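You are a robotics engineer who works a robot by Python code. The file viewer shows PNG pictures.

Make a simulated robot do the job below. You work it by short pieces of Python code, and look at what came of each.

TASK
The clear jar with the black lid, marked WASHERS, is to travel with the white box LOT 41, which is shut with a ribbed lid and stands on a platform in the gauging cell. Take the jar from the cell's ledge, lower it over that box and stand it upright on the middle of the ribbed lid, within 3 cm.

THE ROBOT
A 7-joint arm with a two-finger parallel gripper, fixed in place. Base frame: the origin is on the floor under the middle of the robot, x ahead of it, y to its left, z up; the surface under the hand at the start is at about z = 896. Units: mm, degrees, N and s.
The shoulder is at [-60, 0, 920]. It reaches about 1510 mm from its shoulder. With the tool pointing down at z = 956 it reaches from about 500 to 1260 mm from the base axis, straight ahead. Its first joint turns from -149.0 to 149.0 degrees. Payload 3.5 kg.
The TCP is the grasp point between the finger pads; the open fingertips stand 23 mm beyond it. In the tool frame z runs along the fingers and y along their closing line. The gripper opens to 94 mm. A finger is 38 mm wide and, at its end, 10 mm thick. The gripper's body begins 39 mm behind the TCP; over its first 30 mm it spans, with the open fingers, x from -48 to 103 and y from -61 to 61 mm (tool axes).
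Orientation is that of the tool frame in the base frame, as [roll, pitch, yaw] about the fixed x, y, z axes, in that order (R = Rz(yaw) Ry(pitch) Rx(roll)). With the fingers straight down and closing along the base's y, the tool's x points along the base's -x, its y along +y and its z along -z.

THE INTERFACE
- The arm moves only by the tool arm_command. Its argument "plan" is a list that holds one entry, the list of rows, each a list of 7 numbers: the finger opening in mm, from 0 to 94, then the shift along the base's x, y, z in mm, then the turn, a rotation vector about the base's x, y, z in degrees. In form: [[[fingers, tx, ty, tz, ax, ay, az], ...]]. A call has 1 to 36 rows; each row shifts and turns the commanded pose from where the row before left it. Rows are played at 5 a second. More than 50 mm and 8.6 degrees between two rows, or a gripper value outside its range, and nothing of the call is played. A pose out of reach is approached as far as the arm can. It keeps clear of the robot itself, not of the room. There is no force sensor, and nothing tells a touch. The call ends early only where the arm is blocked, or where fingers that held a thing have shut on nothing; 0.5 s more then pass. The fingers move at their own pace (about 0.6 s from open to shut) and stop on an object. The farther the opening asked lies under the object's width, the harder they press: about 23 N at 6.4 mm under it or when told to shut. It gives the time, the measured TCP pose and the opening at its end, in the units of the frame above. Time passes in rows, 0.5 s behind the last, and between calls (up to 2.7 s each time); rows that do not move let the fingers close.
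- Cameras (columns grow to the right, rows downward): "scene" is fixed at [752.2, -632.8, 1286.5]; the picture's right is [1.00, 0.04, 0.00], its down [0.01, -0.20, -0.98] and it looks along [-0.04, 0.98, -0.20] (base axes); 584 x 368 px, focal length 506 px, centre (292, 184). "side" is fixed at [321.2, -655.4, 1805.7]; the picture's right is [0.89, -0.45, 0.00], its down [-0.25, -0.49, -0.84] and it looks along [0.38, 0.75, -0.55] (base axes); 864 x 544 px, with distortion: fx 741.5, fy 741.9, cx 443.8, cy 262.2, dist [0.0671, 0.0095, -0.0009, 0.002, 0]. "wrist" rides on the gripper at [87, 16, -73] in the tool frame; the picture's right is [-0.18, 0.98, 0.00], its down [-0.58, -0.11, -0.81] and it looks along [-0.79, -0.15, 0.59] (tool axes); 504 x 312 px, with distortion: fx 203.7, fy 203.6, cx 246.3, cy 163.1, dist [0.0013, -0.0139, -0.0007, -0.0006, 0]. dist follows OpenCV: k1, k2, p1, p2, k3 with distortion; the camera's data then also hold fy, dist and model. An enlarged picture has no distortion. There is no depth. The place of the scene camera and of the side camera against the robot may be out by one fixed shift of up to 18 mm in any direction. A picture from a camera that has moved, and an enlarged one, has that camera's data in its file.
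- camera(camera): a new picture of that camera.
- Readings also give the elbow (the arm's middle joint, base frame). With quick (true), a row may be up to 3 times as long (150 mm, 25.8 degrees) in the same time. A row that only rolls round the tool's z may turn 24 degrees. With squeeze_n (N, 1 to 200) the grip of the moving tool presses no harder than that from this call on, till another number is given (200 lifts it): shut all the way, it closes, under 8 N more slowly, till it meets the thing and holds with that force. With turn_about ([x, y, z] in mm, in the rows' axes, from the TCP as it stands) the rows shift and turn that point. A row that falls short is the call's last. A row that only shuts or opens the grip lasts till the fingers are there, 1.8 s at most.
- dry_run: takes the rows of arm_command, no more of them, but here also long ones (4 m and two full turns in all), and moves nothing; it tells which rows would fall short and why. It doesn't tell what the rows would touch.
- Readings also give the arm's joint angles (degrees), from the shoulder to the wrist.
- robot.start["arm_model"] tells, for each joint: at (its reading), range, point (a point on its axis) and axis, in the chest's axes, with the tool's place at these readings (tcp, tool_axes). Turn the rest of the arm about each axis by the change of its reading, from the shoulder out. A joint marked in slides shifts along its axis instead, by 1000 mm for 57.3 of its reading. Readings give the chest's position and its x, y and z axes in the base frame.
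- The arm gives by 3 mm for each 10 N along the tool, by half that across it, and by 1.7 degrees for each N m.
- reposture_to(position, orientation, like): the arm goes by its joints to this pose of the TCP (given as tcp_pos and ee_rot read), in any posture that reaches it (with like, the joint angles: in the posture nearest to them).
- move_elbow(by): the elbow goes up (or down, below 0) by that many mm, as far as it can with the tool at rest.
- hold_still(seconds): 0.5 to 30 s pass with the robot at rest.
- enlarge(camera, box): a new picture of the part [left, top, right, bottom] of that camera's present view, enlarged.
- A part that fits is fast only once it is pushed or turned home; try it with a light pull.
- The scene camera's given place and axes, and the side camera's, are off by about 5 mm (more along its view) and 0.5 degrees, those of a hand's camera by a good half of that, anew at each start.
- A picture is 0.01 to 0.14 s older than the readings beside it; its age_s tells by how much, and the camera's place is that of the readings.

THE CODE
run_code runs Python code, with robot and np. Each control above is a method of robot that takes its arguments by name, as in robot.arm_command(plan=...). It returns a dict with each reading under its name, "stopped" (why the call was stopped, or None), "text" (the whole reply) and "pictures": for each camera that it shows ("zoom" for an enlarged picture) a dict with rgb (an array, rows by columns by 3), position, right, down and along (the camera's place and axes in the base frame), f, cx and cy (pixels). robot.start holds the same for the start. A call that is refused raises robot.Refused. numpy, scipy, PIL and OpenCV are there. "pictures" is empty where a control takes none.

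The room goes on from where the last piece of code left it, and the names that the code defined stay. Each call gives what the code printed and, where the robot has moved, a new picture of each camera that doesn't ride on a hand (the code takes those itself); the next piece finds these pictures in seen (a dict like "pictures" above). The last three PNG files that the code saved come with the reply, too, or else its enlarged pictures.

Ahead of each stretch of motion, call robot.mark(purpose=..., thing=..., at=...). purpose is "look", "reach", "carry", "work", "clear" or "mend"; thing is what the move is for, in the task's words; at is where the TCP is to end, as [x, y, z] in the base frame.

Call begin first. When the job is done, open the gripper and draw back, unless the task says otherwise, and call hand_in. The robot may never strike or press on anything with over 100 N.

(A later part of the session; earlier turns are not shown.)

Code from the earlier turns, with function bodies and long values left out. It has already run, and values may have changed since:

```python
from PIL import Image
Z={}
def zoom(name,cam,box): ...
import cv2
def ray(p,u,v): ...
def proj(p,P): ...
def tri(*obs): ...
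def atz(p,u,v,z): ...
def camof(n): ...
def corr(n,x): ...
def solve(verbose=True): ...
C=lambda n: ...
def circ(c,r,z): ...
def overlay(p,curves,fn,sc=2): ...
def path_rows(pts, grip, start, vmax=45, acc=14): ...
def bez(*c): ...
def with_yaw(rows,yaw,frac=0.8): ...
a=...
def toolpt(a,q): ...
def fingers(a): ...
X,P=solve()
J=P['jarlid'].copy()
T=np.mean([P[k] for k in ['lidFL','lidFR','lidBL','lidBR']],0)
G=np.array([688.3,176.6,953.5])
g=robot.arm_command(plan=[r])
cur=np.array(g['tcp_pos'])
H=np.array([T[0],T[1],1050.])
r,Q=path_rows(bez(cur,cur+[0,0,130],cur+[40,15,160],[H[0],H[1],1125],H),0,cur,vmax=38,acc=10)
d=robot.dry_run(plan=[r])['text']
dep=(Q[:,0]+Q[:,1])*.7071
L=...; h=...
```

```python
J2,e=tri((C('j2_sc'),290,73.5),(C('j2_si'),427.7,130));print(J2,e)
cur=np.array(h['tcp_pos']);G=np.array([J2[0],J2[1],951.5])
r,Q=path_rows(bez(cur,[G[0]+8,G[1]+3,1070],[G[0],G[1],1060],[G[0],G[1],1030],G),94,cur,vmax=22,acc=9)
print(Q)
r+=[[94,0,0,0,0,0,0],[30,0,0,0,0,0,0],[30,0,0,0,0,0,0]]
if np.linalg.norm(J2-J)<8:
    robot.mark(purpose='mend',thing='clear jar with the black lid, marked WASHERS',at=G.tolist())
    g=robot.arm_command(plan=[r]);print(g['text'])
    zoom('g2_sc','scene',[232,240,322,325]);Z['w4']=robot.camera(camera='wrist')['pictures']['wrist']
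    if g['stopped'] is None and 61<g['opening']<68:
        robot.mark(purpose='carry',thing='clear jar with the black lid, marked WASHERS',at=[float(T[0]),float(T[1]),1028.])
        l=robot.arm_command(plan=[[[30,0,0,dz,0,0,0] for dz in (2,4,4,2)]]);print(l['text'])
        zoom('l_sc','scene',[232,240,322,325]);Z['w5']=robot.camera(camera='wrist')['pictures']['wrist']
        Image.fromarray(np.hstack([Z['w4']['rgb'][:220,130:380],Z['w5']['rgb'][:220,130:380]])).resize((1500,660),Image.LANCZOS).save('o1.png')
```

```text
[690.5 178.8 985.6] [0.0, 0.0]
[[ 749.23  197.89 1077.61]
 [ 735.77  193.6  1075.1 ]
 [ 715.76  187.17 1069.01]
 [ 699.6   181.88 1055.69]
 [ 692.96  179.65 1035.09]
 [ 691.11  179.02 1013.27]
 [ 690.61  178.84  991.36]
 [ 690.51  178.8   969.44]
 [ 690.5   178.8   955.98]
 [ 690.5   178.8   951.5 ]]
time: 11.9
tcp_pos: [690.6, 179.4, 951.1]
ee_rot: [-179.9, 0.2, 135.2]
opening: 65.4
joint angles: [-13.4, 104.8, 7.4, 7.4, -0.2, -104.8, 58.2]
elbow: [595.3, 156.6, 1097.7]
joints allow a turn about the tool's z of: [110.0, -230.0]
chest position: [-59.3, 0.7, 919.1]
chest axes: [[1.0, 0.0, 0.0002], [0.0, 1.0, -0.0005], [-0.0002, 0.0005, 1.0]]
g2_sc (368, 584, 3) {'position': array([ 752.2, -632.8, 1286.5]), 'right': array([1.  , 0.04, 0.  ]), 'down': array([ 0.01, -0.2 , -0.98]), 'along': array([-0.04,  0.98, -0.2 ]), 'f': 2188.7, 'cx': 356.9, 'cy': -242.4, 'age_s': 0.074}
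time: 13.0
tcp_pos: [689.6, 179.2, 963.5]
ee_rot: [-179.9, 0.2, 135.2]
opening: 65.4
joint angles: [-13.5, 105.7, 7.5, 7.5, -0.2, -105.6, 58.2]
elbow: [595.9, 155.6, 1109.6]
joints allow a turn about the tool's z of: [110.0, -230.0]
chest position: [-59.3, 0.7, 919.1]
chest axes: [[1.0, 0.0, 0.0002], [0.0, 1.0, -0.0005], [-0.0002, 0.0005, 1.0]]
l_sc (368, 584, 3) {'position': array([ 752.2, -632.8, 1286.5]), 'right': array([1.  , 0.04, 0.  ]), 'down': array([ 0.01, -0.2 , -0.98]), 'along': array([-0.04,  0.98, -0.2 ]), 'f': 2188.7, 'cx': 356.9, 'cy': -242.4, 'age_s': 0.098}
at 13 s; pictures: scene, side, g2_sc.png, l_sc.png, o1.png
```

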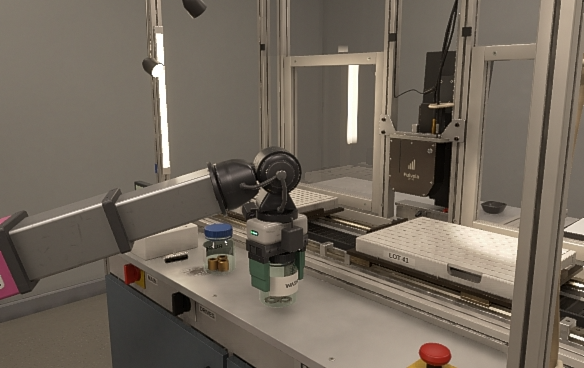

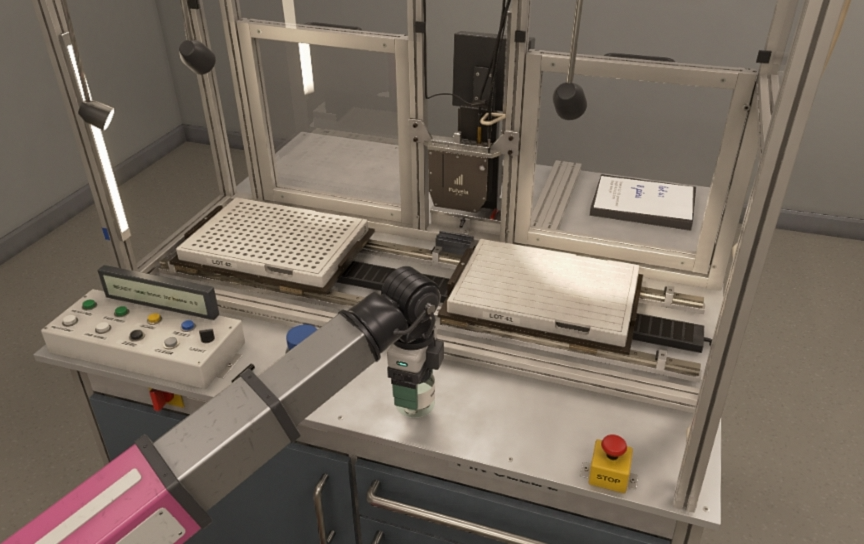

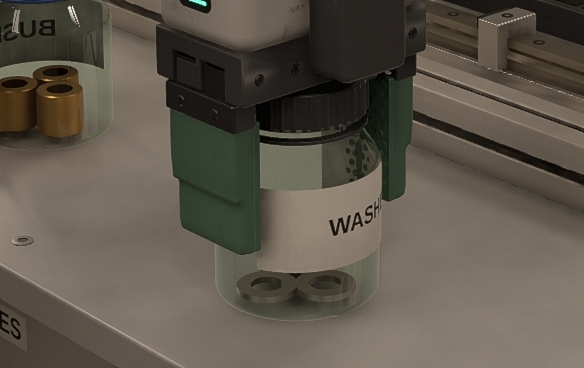

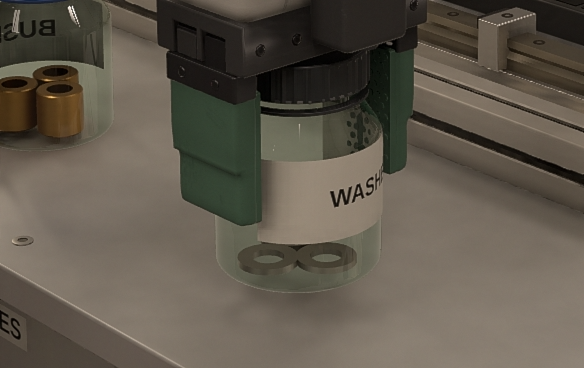

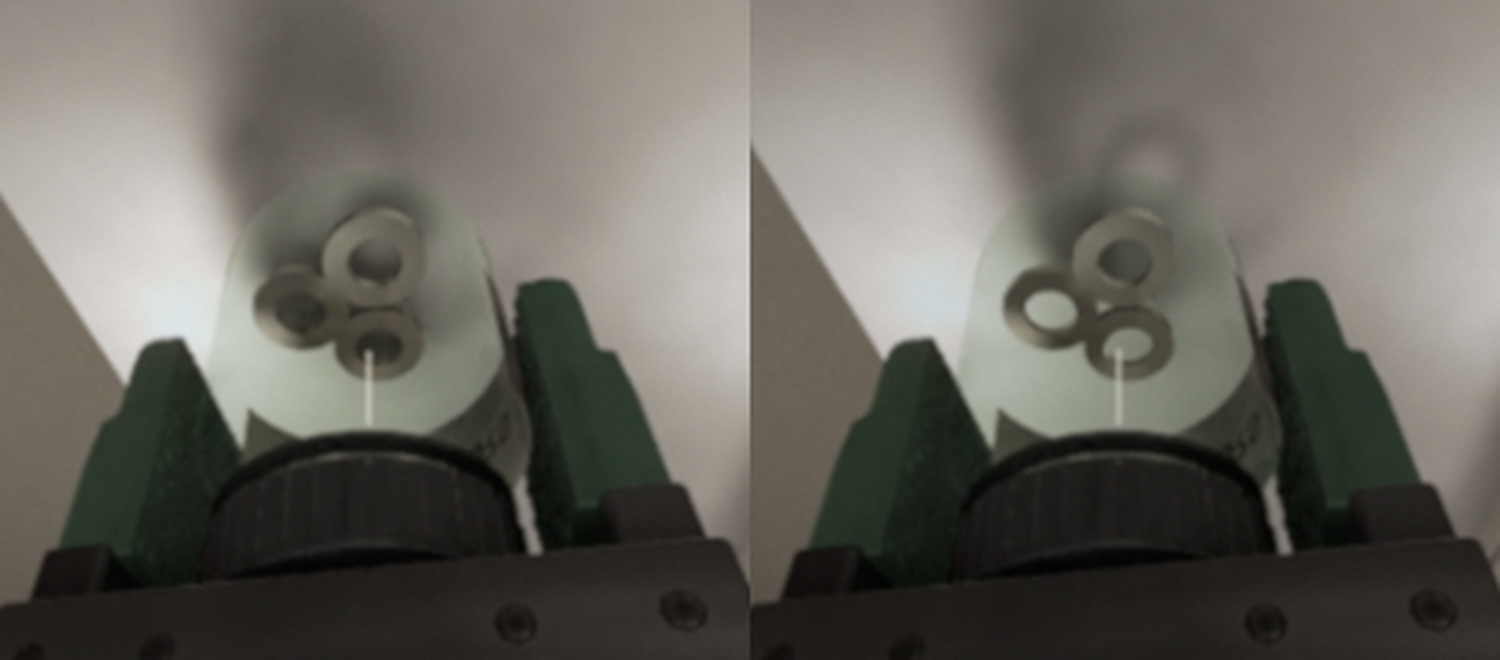

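```python
cur=np.array(l['tcp_pos']);H=np.array([T[0],T[1],1042.])
r,Q=path_rows(bez(cur,cur+[0,0,115],cur+[40,15,140],[H[0],H[1],1105],H),30,cur,vmax=30,acc=6)
dep=(Q[:,0]+Q[:,1])*.7071;print(len(r),(Q[dep>650,2]-56.2).round())
d=robot.dry_run(plan=[r])['text'];print(d)
if 'every row' in d and (Q[dep>650,2]-56.2).min()>984:
    robot.mark(purpose='carry',thing='clear jar with the black lid, marked WASHERS',at=[float(T[0]),float(T[1]),1027.5])
    h=robot.arm_command(plan=[r]);print(h['text'])
    Z['w6']=robot.camera(camera='wrist')['pictures']['wrist']
    Image.fromarray(np.hstack([Z['w5']['rgb'][:220,130:380],Z['w6']['rgb'][:220,130:380]])).resize((1500,660),Image.LANCZOS).save('o1.png')
    Z['h_sc']=robot.enlarge(camera='scene',box=[410,175,520,260])['pictures']['zoom']
    Z['h_si']=robot.enlarge(camera='side',box=[425,200,665,350])['pictures']['zoom']
    B=toolpt(h,[0,0,56.2])
    overlay(C('h_sc'),[L,circ(T,33,T[2]),circ(B,33,B[2]+1.8)],'o2.png')
    overlay(C('h_si'),[L,circ(T,33,T[2]),circ(B,33,B[2]+1.8)],'o3.png')
```

```text
21 [1012. 1021. 1027. 1030. 1032. 1032. 1032. 1030. 1026. 1021. 1014. 1006.
  996.  989.  986.]
every row is in reach
time: 17.9
tcp_pos: [1035.3, 307.8, 1040.7]
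ee_rot: [-179.9, 0.2, 135.2]
opening: 65.4
joint angles: [-15.7, 104.5, 18.2, 18.2, -0.2, -104.5, 60.5]
elbow: [942.8, 284.5, 1192.1]
joints allow a turn about the tool's z of: [110.0, -230.0]
chest position: [-59.1, 0.9, 919.1]
chest axes: [[1.0, 0.0, 0.0], [0.0, 1.0, -0.0007], [0.0, 0.0007, 1.0]]
at 18 s; pictures: scene, side, o1.png, o2.png, o3.png
```

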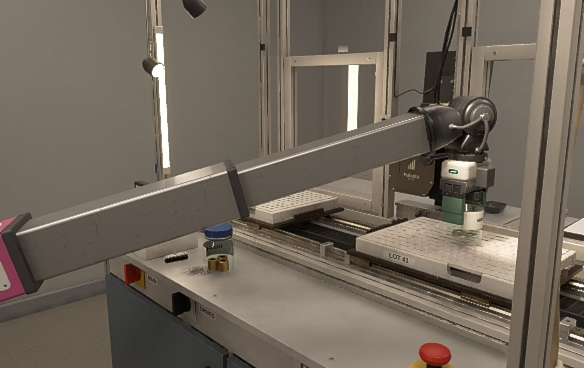

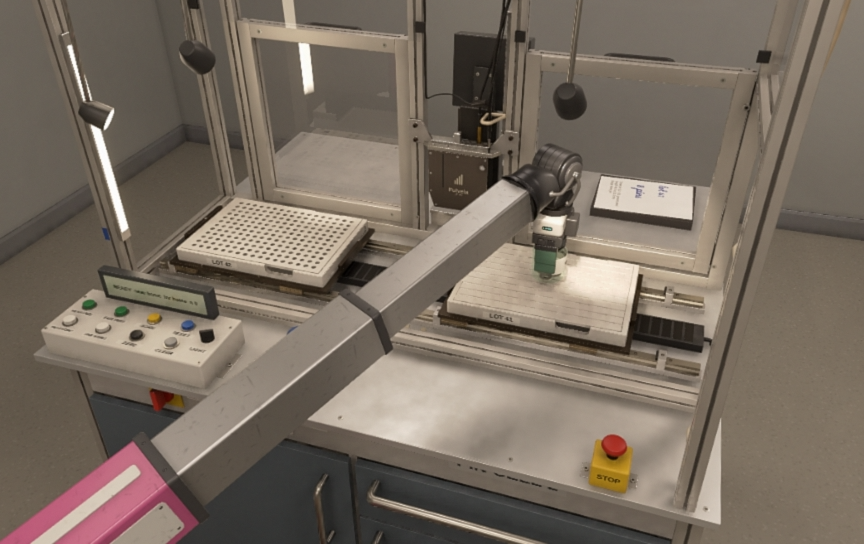

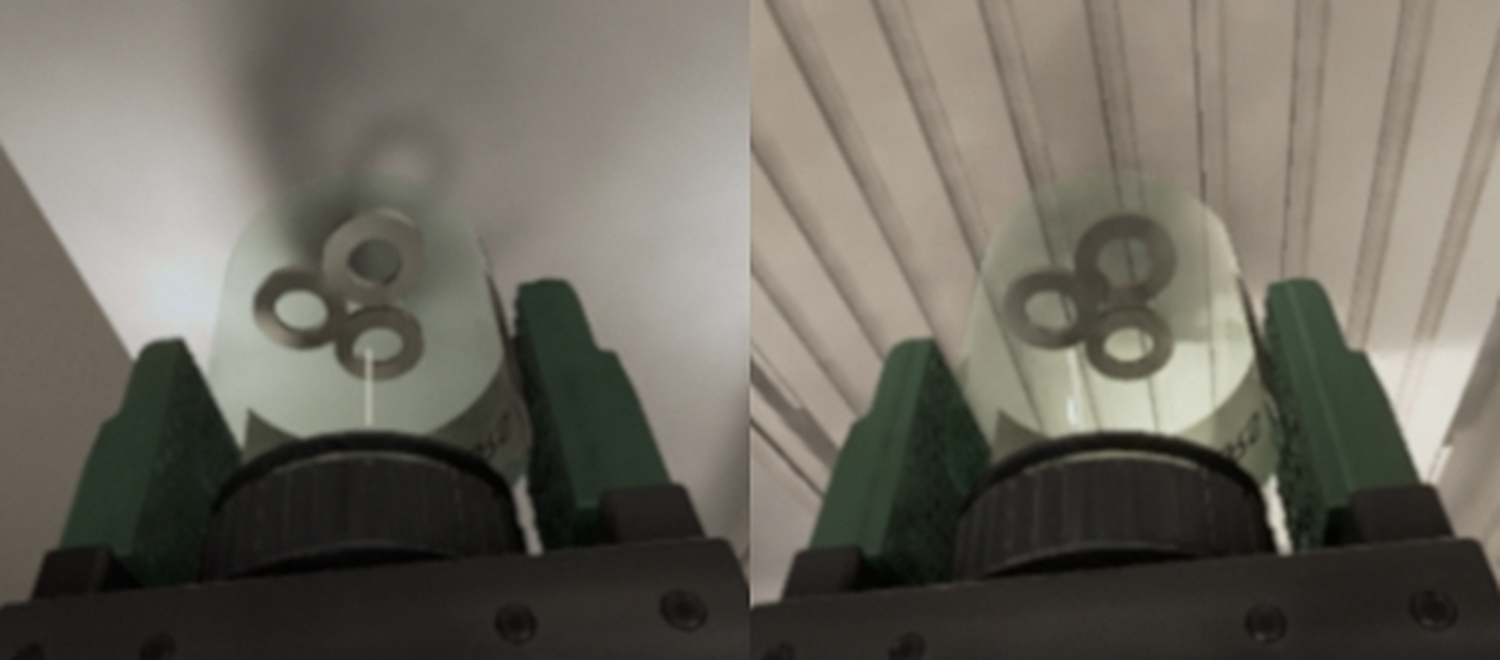

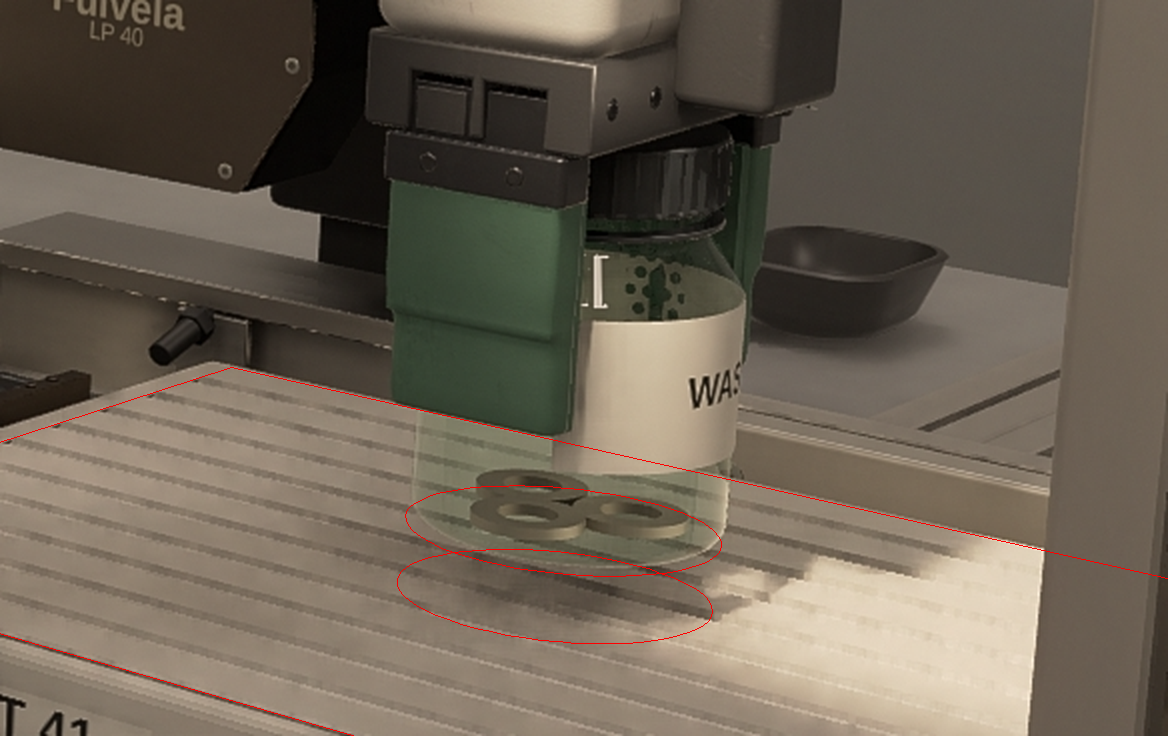

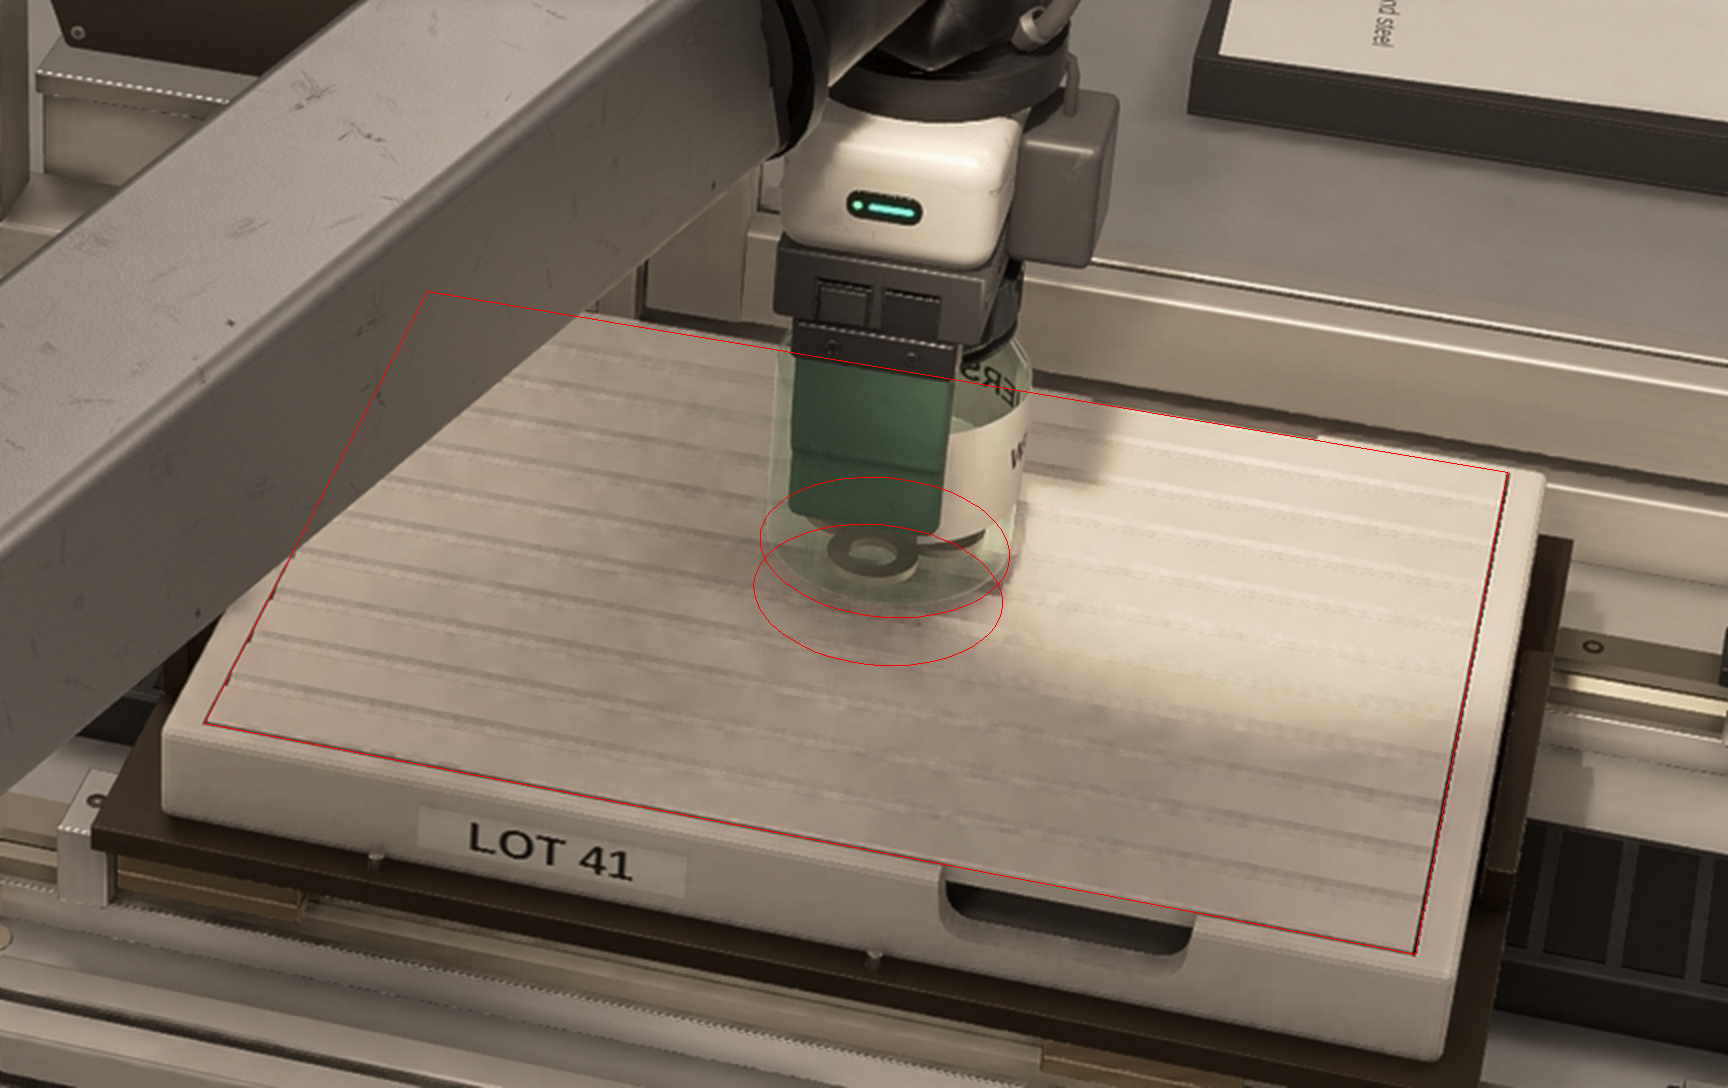

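```python
robot.mark(purpose='carry',thing='clear jar with the black lid, marked WASHERS',at=[1033.3,307.0,1025.7])
r=[[30,-1,-.4,-3.5,0,0,0],[30,-1,-.4,-5,0,0,0],[30,0,0,-3.5,0,0,0],[30,0,0,-2,0,0,0],[30,0,0,-1.3,0,0,0]]
pl=robot.arm_command(plan=[r]);print(pl['text'])
Z['w7']=robot.camera(camera='wrist')['pictures']['wrist']
Image.fromarray(np.hstack([Z['w6']['rgb'][:220,130:380],Z['w7']['rgb'][:220,130:380]])).resize((1500,660),Image.LANCZOS).save('o1.png')
Z['pl_sc']=robot.enlarge(camera='scene',box=[410,175,520,260])['pictures']['zoom']
Z['pl_si']=robot.enlarge(camera='side',box=[480,220,620,310])['pictures']['zoom']
overlay(C('pl_sc'),[L,circ(T,33,T[2]+1.8)],'o2.png')
overlay(C('pl_si'),[L,circ(T,33,T[2]+1.8)],'o3.png',1)
def shift(n0,n1,b):
    A=cv2.cvtColor(Z[n0]['rgb'],cv2.COLOR_RGB2GRAY);B_=cv2.cvtColor(Z[n1]['rgb'],cv2.COLOR_RGB2GRAY)
    m=cv2.matchTemplate(B_,A[b[1]:b[3],b[0]:b[2]],cv2.TM_CCOEFF_NORMED);_,v,_,loc=cv2.minMaxLoc(m);return loc[0]-b[0],loc[1]-b[1],v
print('hand',shift('h_sc','pl_sc',[190,25,295,105]),'jar',shift('h_sc','pl_sc',[335,178,368,212]),'free move',proj(C('pl_sc'),B+[-2,-.8,20-15.3])-proj(C('pl_sc'),B+[0,0,20]))
```

```text
time: 19.1
tcp_pos: [1034.0, 307.4, 1028.5]
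ee_rot: [-179.9, 0.2, 135.2]
opening: 65.4
joint angles: [-15.7, 103.9, 18.0, 18.0, -0.1, -103.8, 60.5]
elbow: [941.8, 281.0, 1175.3]
joints allow a turn about the tool's z of: [110.0, -230.0]
chest position: [-59.2, 0.8, 919.1]
chest axes: [[1.0, 0.0, 0.0001], [0.0, 1.0, -0.0007], [-0.0001, 0.0007, 1.0]]
hand (-6, 34, 0.9115167260169983) jar (-7, 33, 0.8921937346458435) free move [-6.41 34.01]
at 19 s; pictures: scene, side, o1.png, o2.png, o3.png
```

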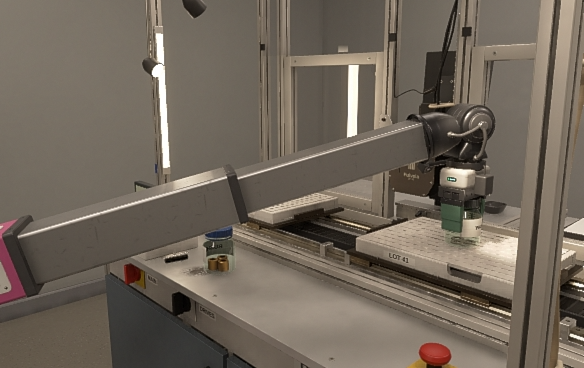

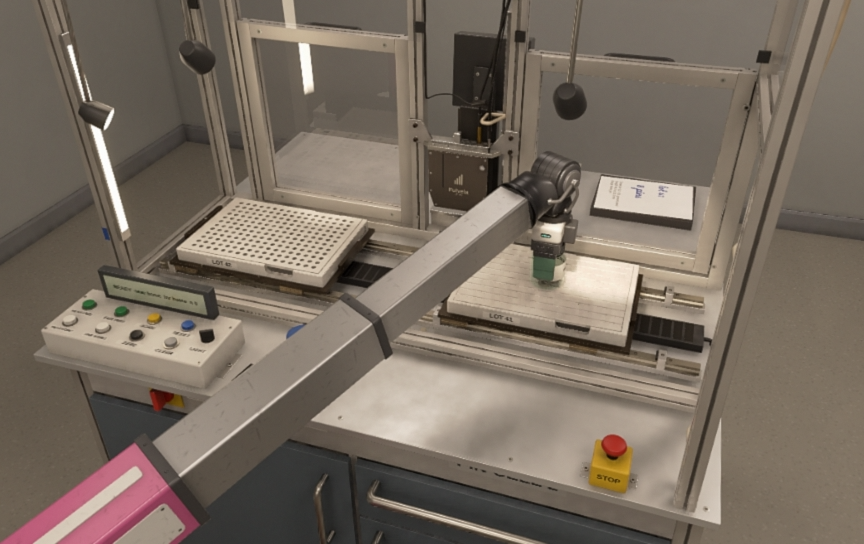

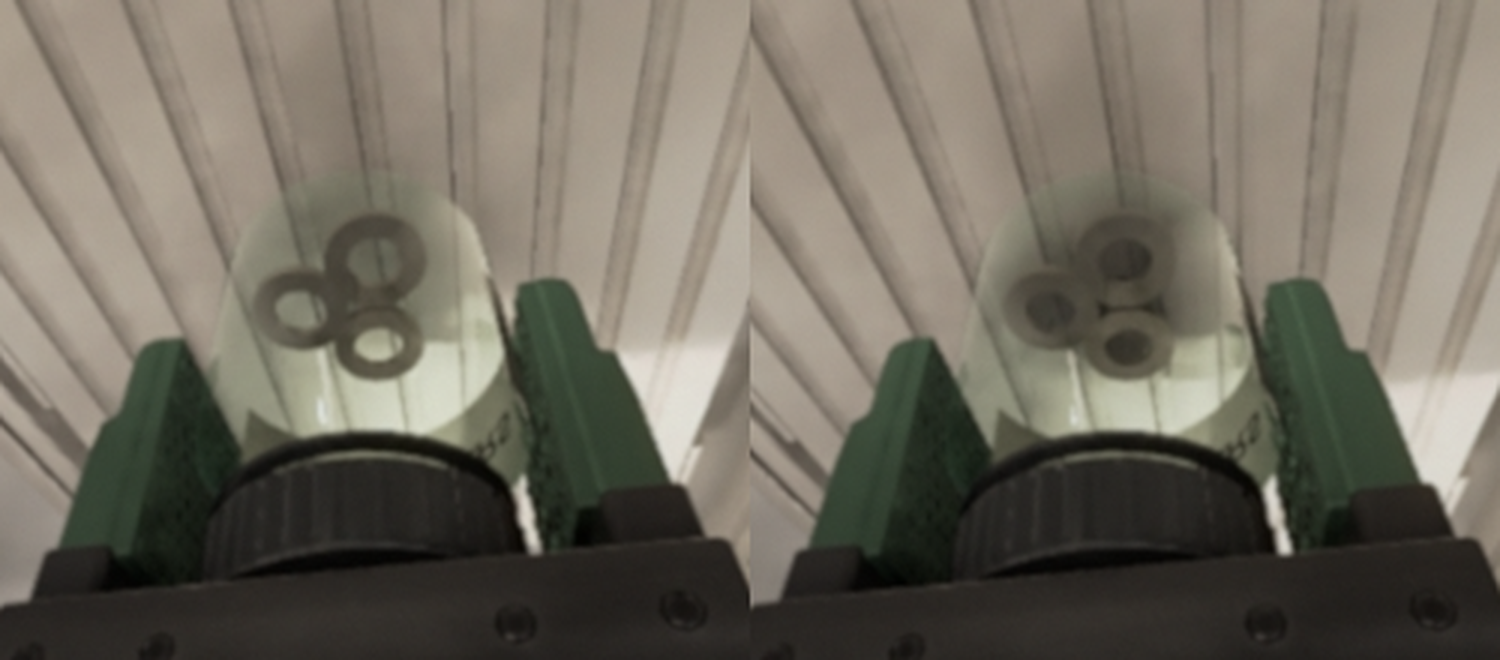

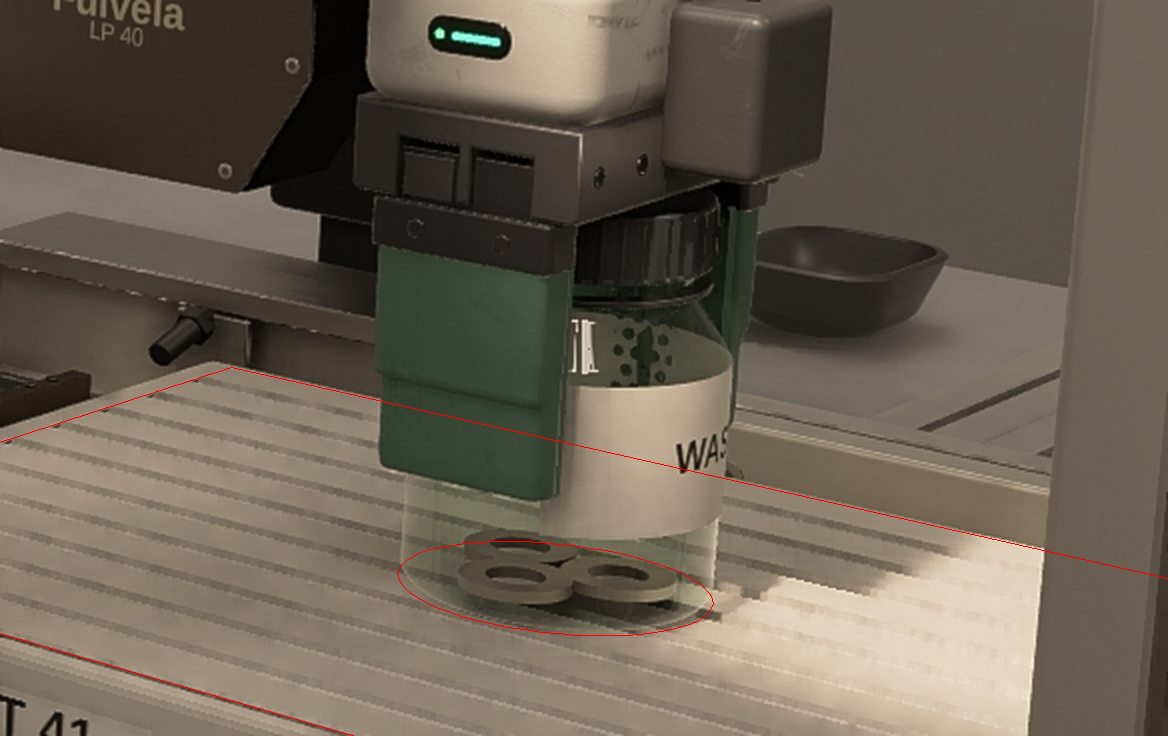

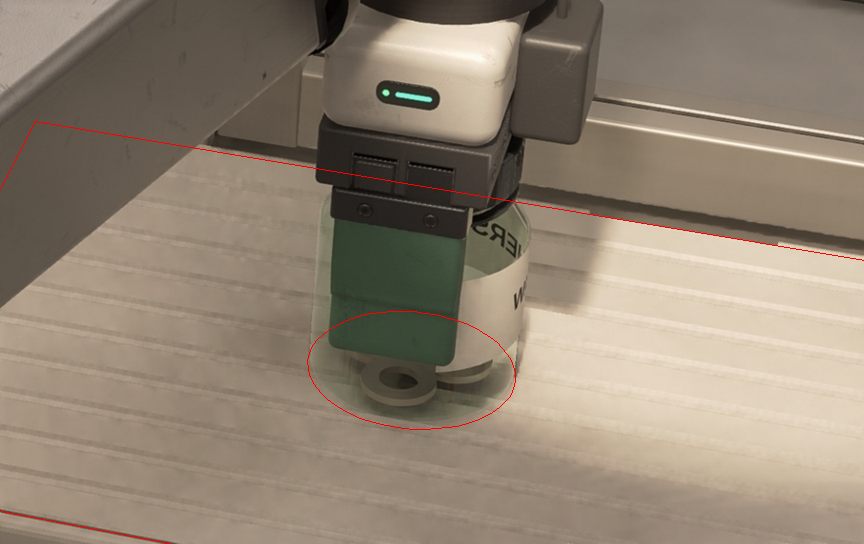

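```python
cur=np.array(pl['tcp_pos']);E=cur+[-55,-15,125]
robot.mark(purpose='clear',thing='clear jar with the black lid, marked WASHERS',at=E.tolist())
o=robot.arm_command(plan=[[[30,0,0,-.7,0,0,0],[94,0,0,0,0,0,0]]]);print(o['text'])
if o['opening']>90:
    pts=np.vstack([np.linspace(cur,cur+[0,0,65],20)[:-1],bez(cur+[0,0,65],cur+[0,0,110],E)])
    r,Q=path_rows(pts,94,cur,vmax=32,acc=11)
    e=robot.arm_command(plan=[r]);print(e['text'])
Z['f_sc']=robot.enlarge(camera='scene',box=[410,175,520,260])['pictures']['zoom']
Z['f_si']=robot.enlarge(camera='side',box=[425,200,665,350])['pictures']['zoom']
cs=[L,circ(T,33,T[2]+1.8),circ(T,28,T[2]+90.5)]
overlay(C('f_sc'),cs,'o2.png');overlay(C('f_si'),cs,'o3.png')
```

```text
time: 19.8
tcp_pos: [1034.5, 306.1, 1026.6]
ee_rot: [180.0, 0.2, 135.2]
opening: 93.8
joint angles: [-15.7, 103.8, 18.0, 18.0, -0.1, -103.7, 60.4]
elbow: [939.5, 278.0, 1178.1]
joints allow a turn about the tool's z of: [110.0, -230.0]
chest position: [-59.1, 0.9, 919.1]
chest axes: [[1.0, 0.0, 0.0], [0.0, 1.0, -0.0007], [0.0, 0.0007, 1.0]]
time: 22.1
tcp_pos: [977.6, 293.2, 1149.6]
ee_rot: [180.0, 0.2, 135.2]
opening: 93.8
joint angles: [-15.7, 110.6, 17.5, 17.5, -0.1, -110.5, 60.4]
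elbow: [890.2, 265.8, 1288.1]
joints allow a turn about the tool's z of: [110.0, -40.0]
chest position: [-59.1, 0.8, 919.1]
chest axes: [[1.0, 0.0, 0.0], [0.0, 1.0, -0.0007], [0.0, 0.0007, 1.0]]
at 22 s; pictures: scene, side, o2.png, o3.png
```

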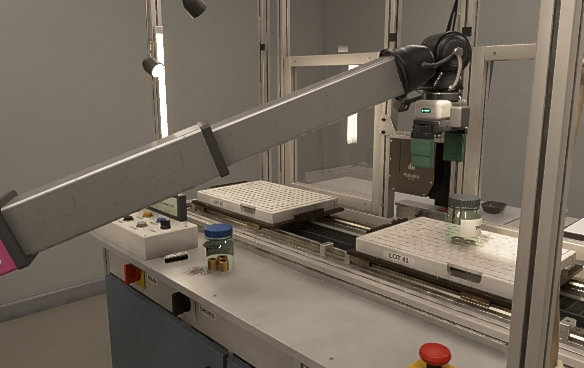

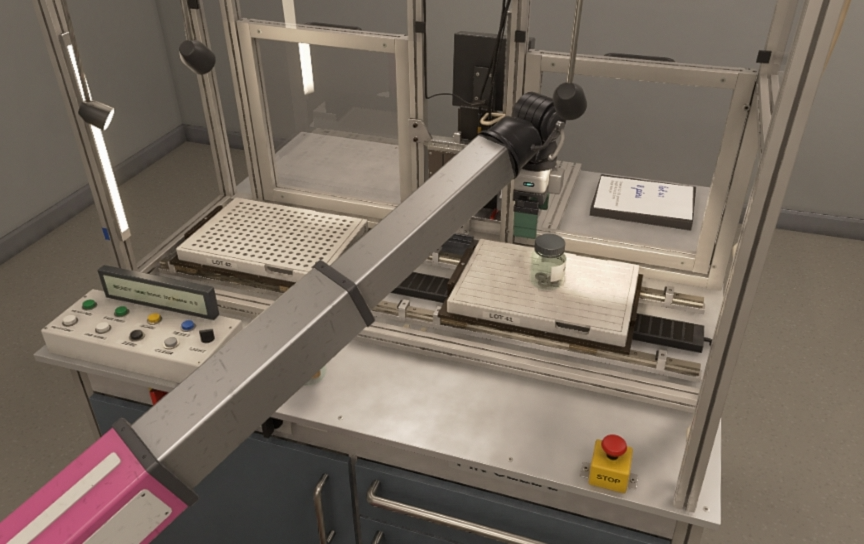

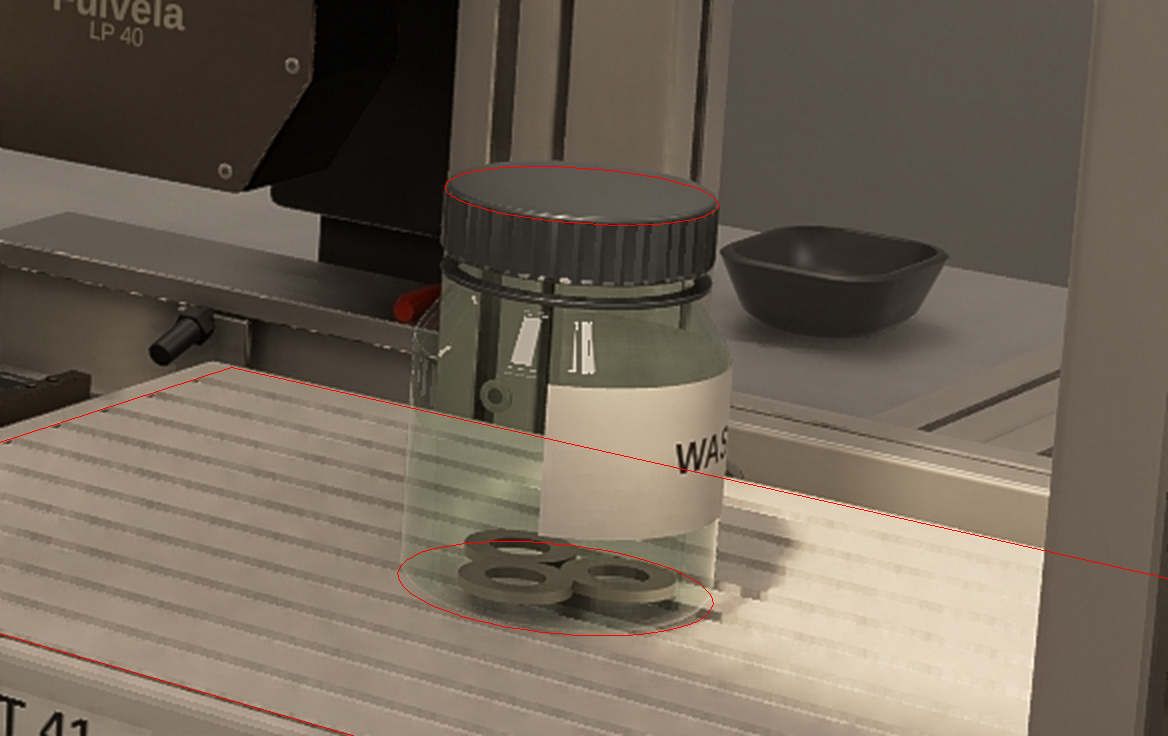

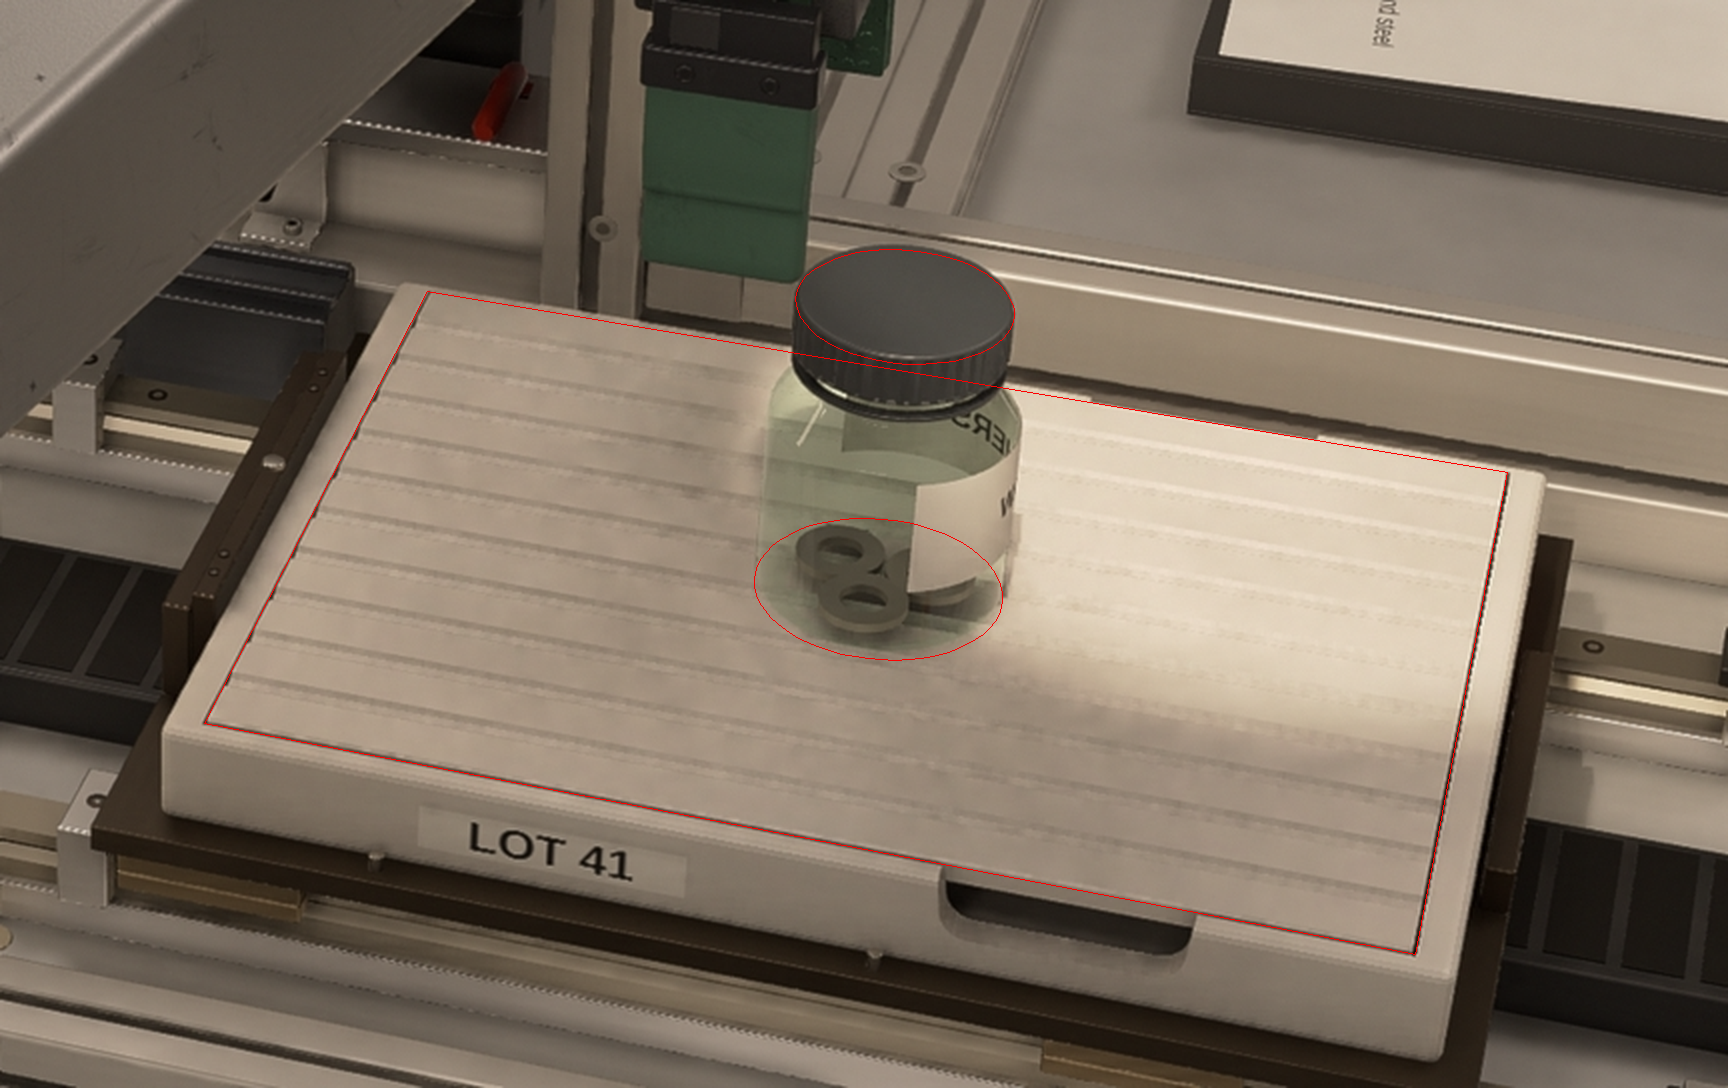

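Request:
hand_in()

```text
Handed in.
```

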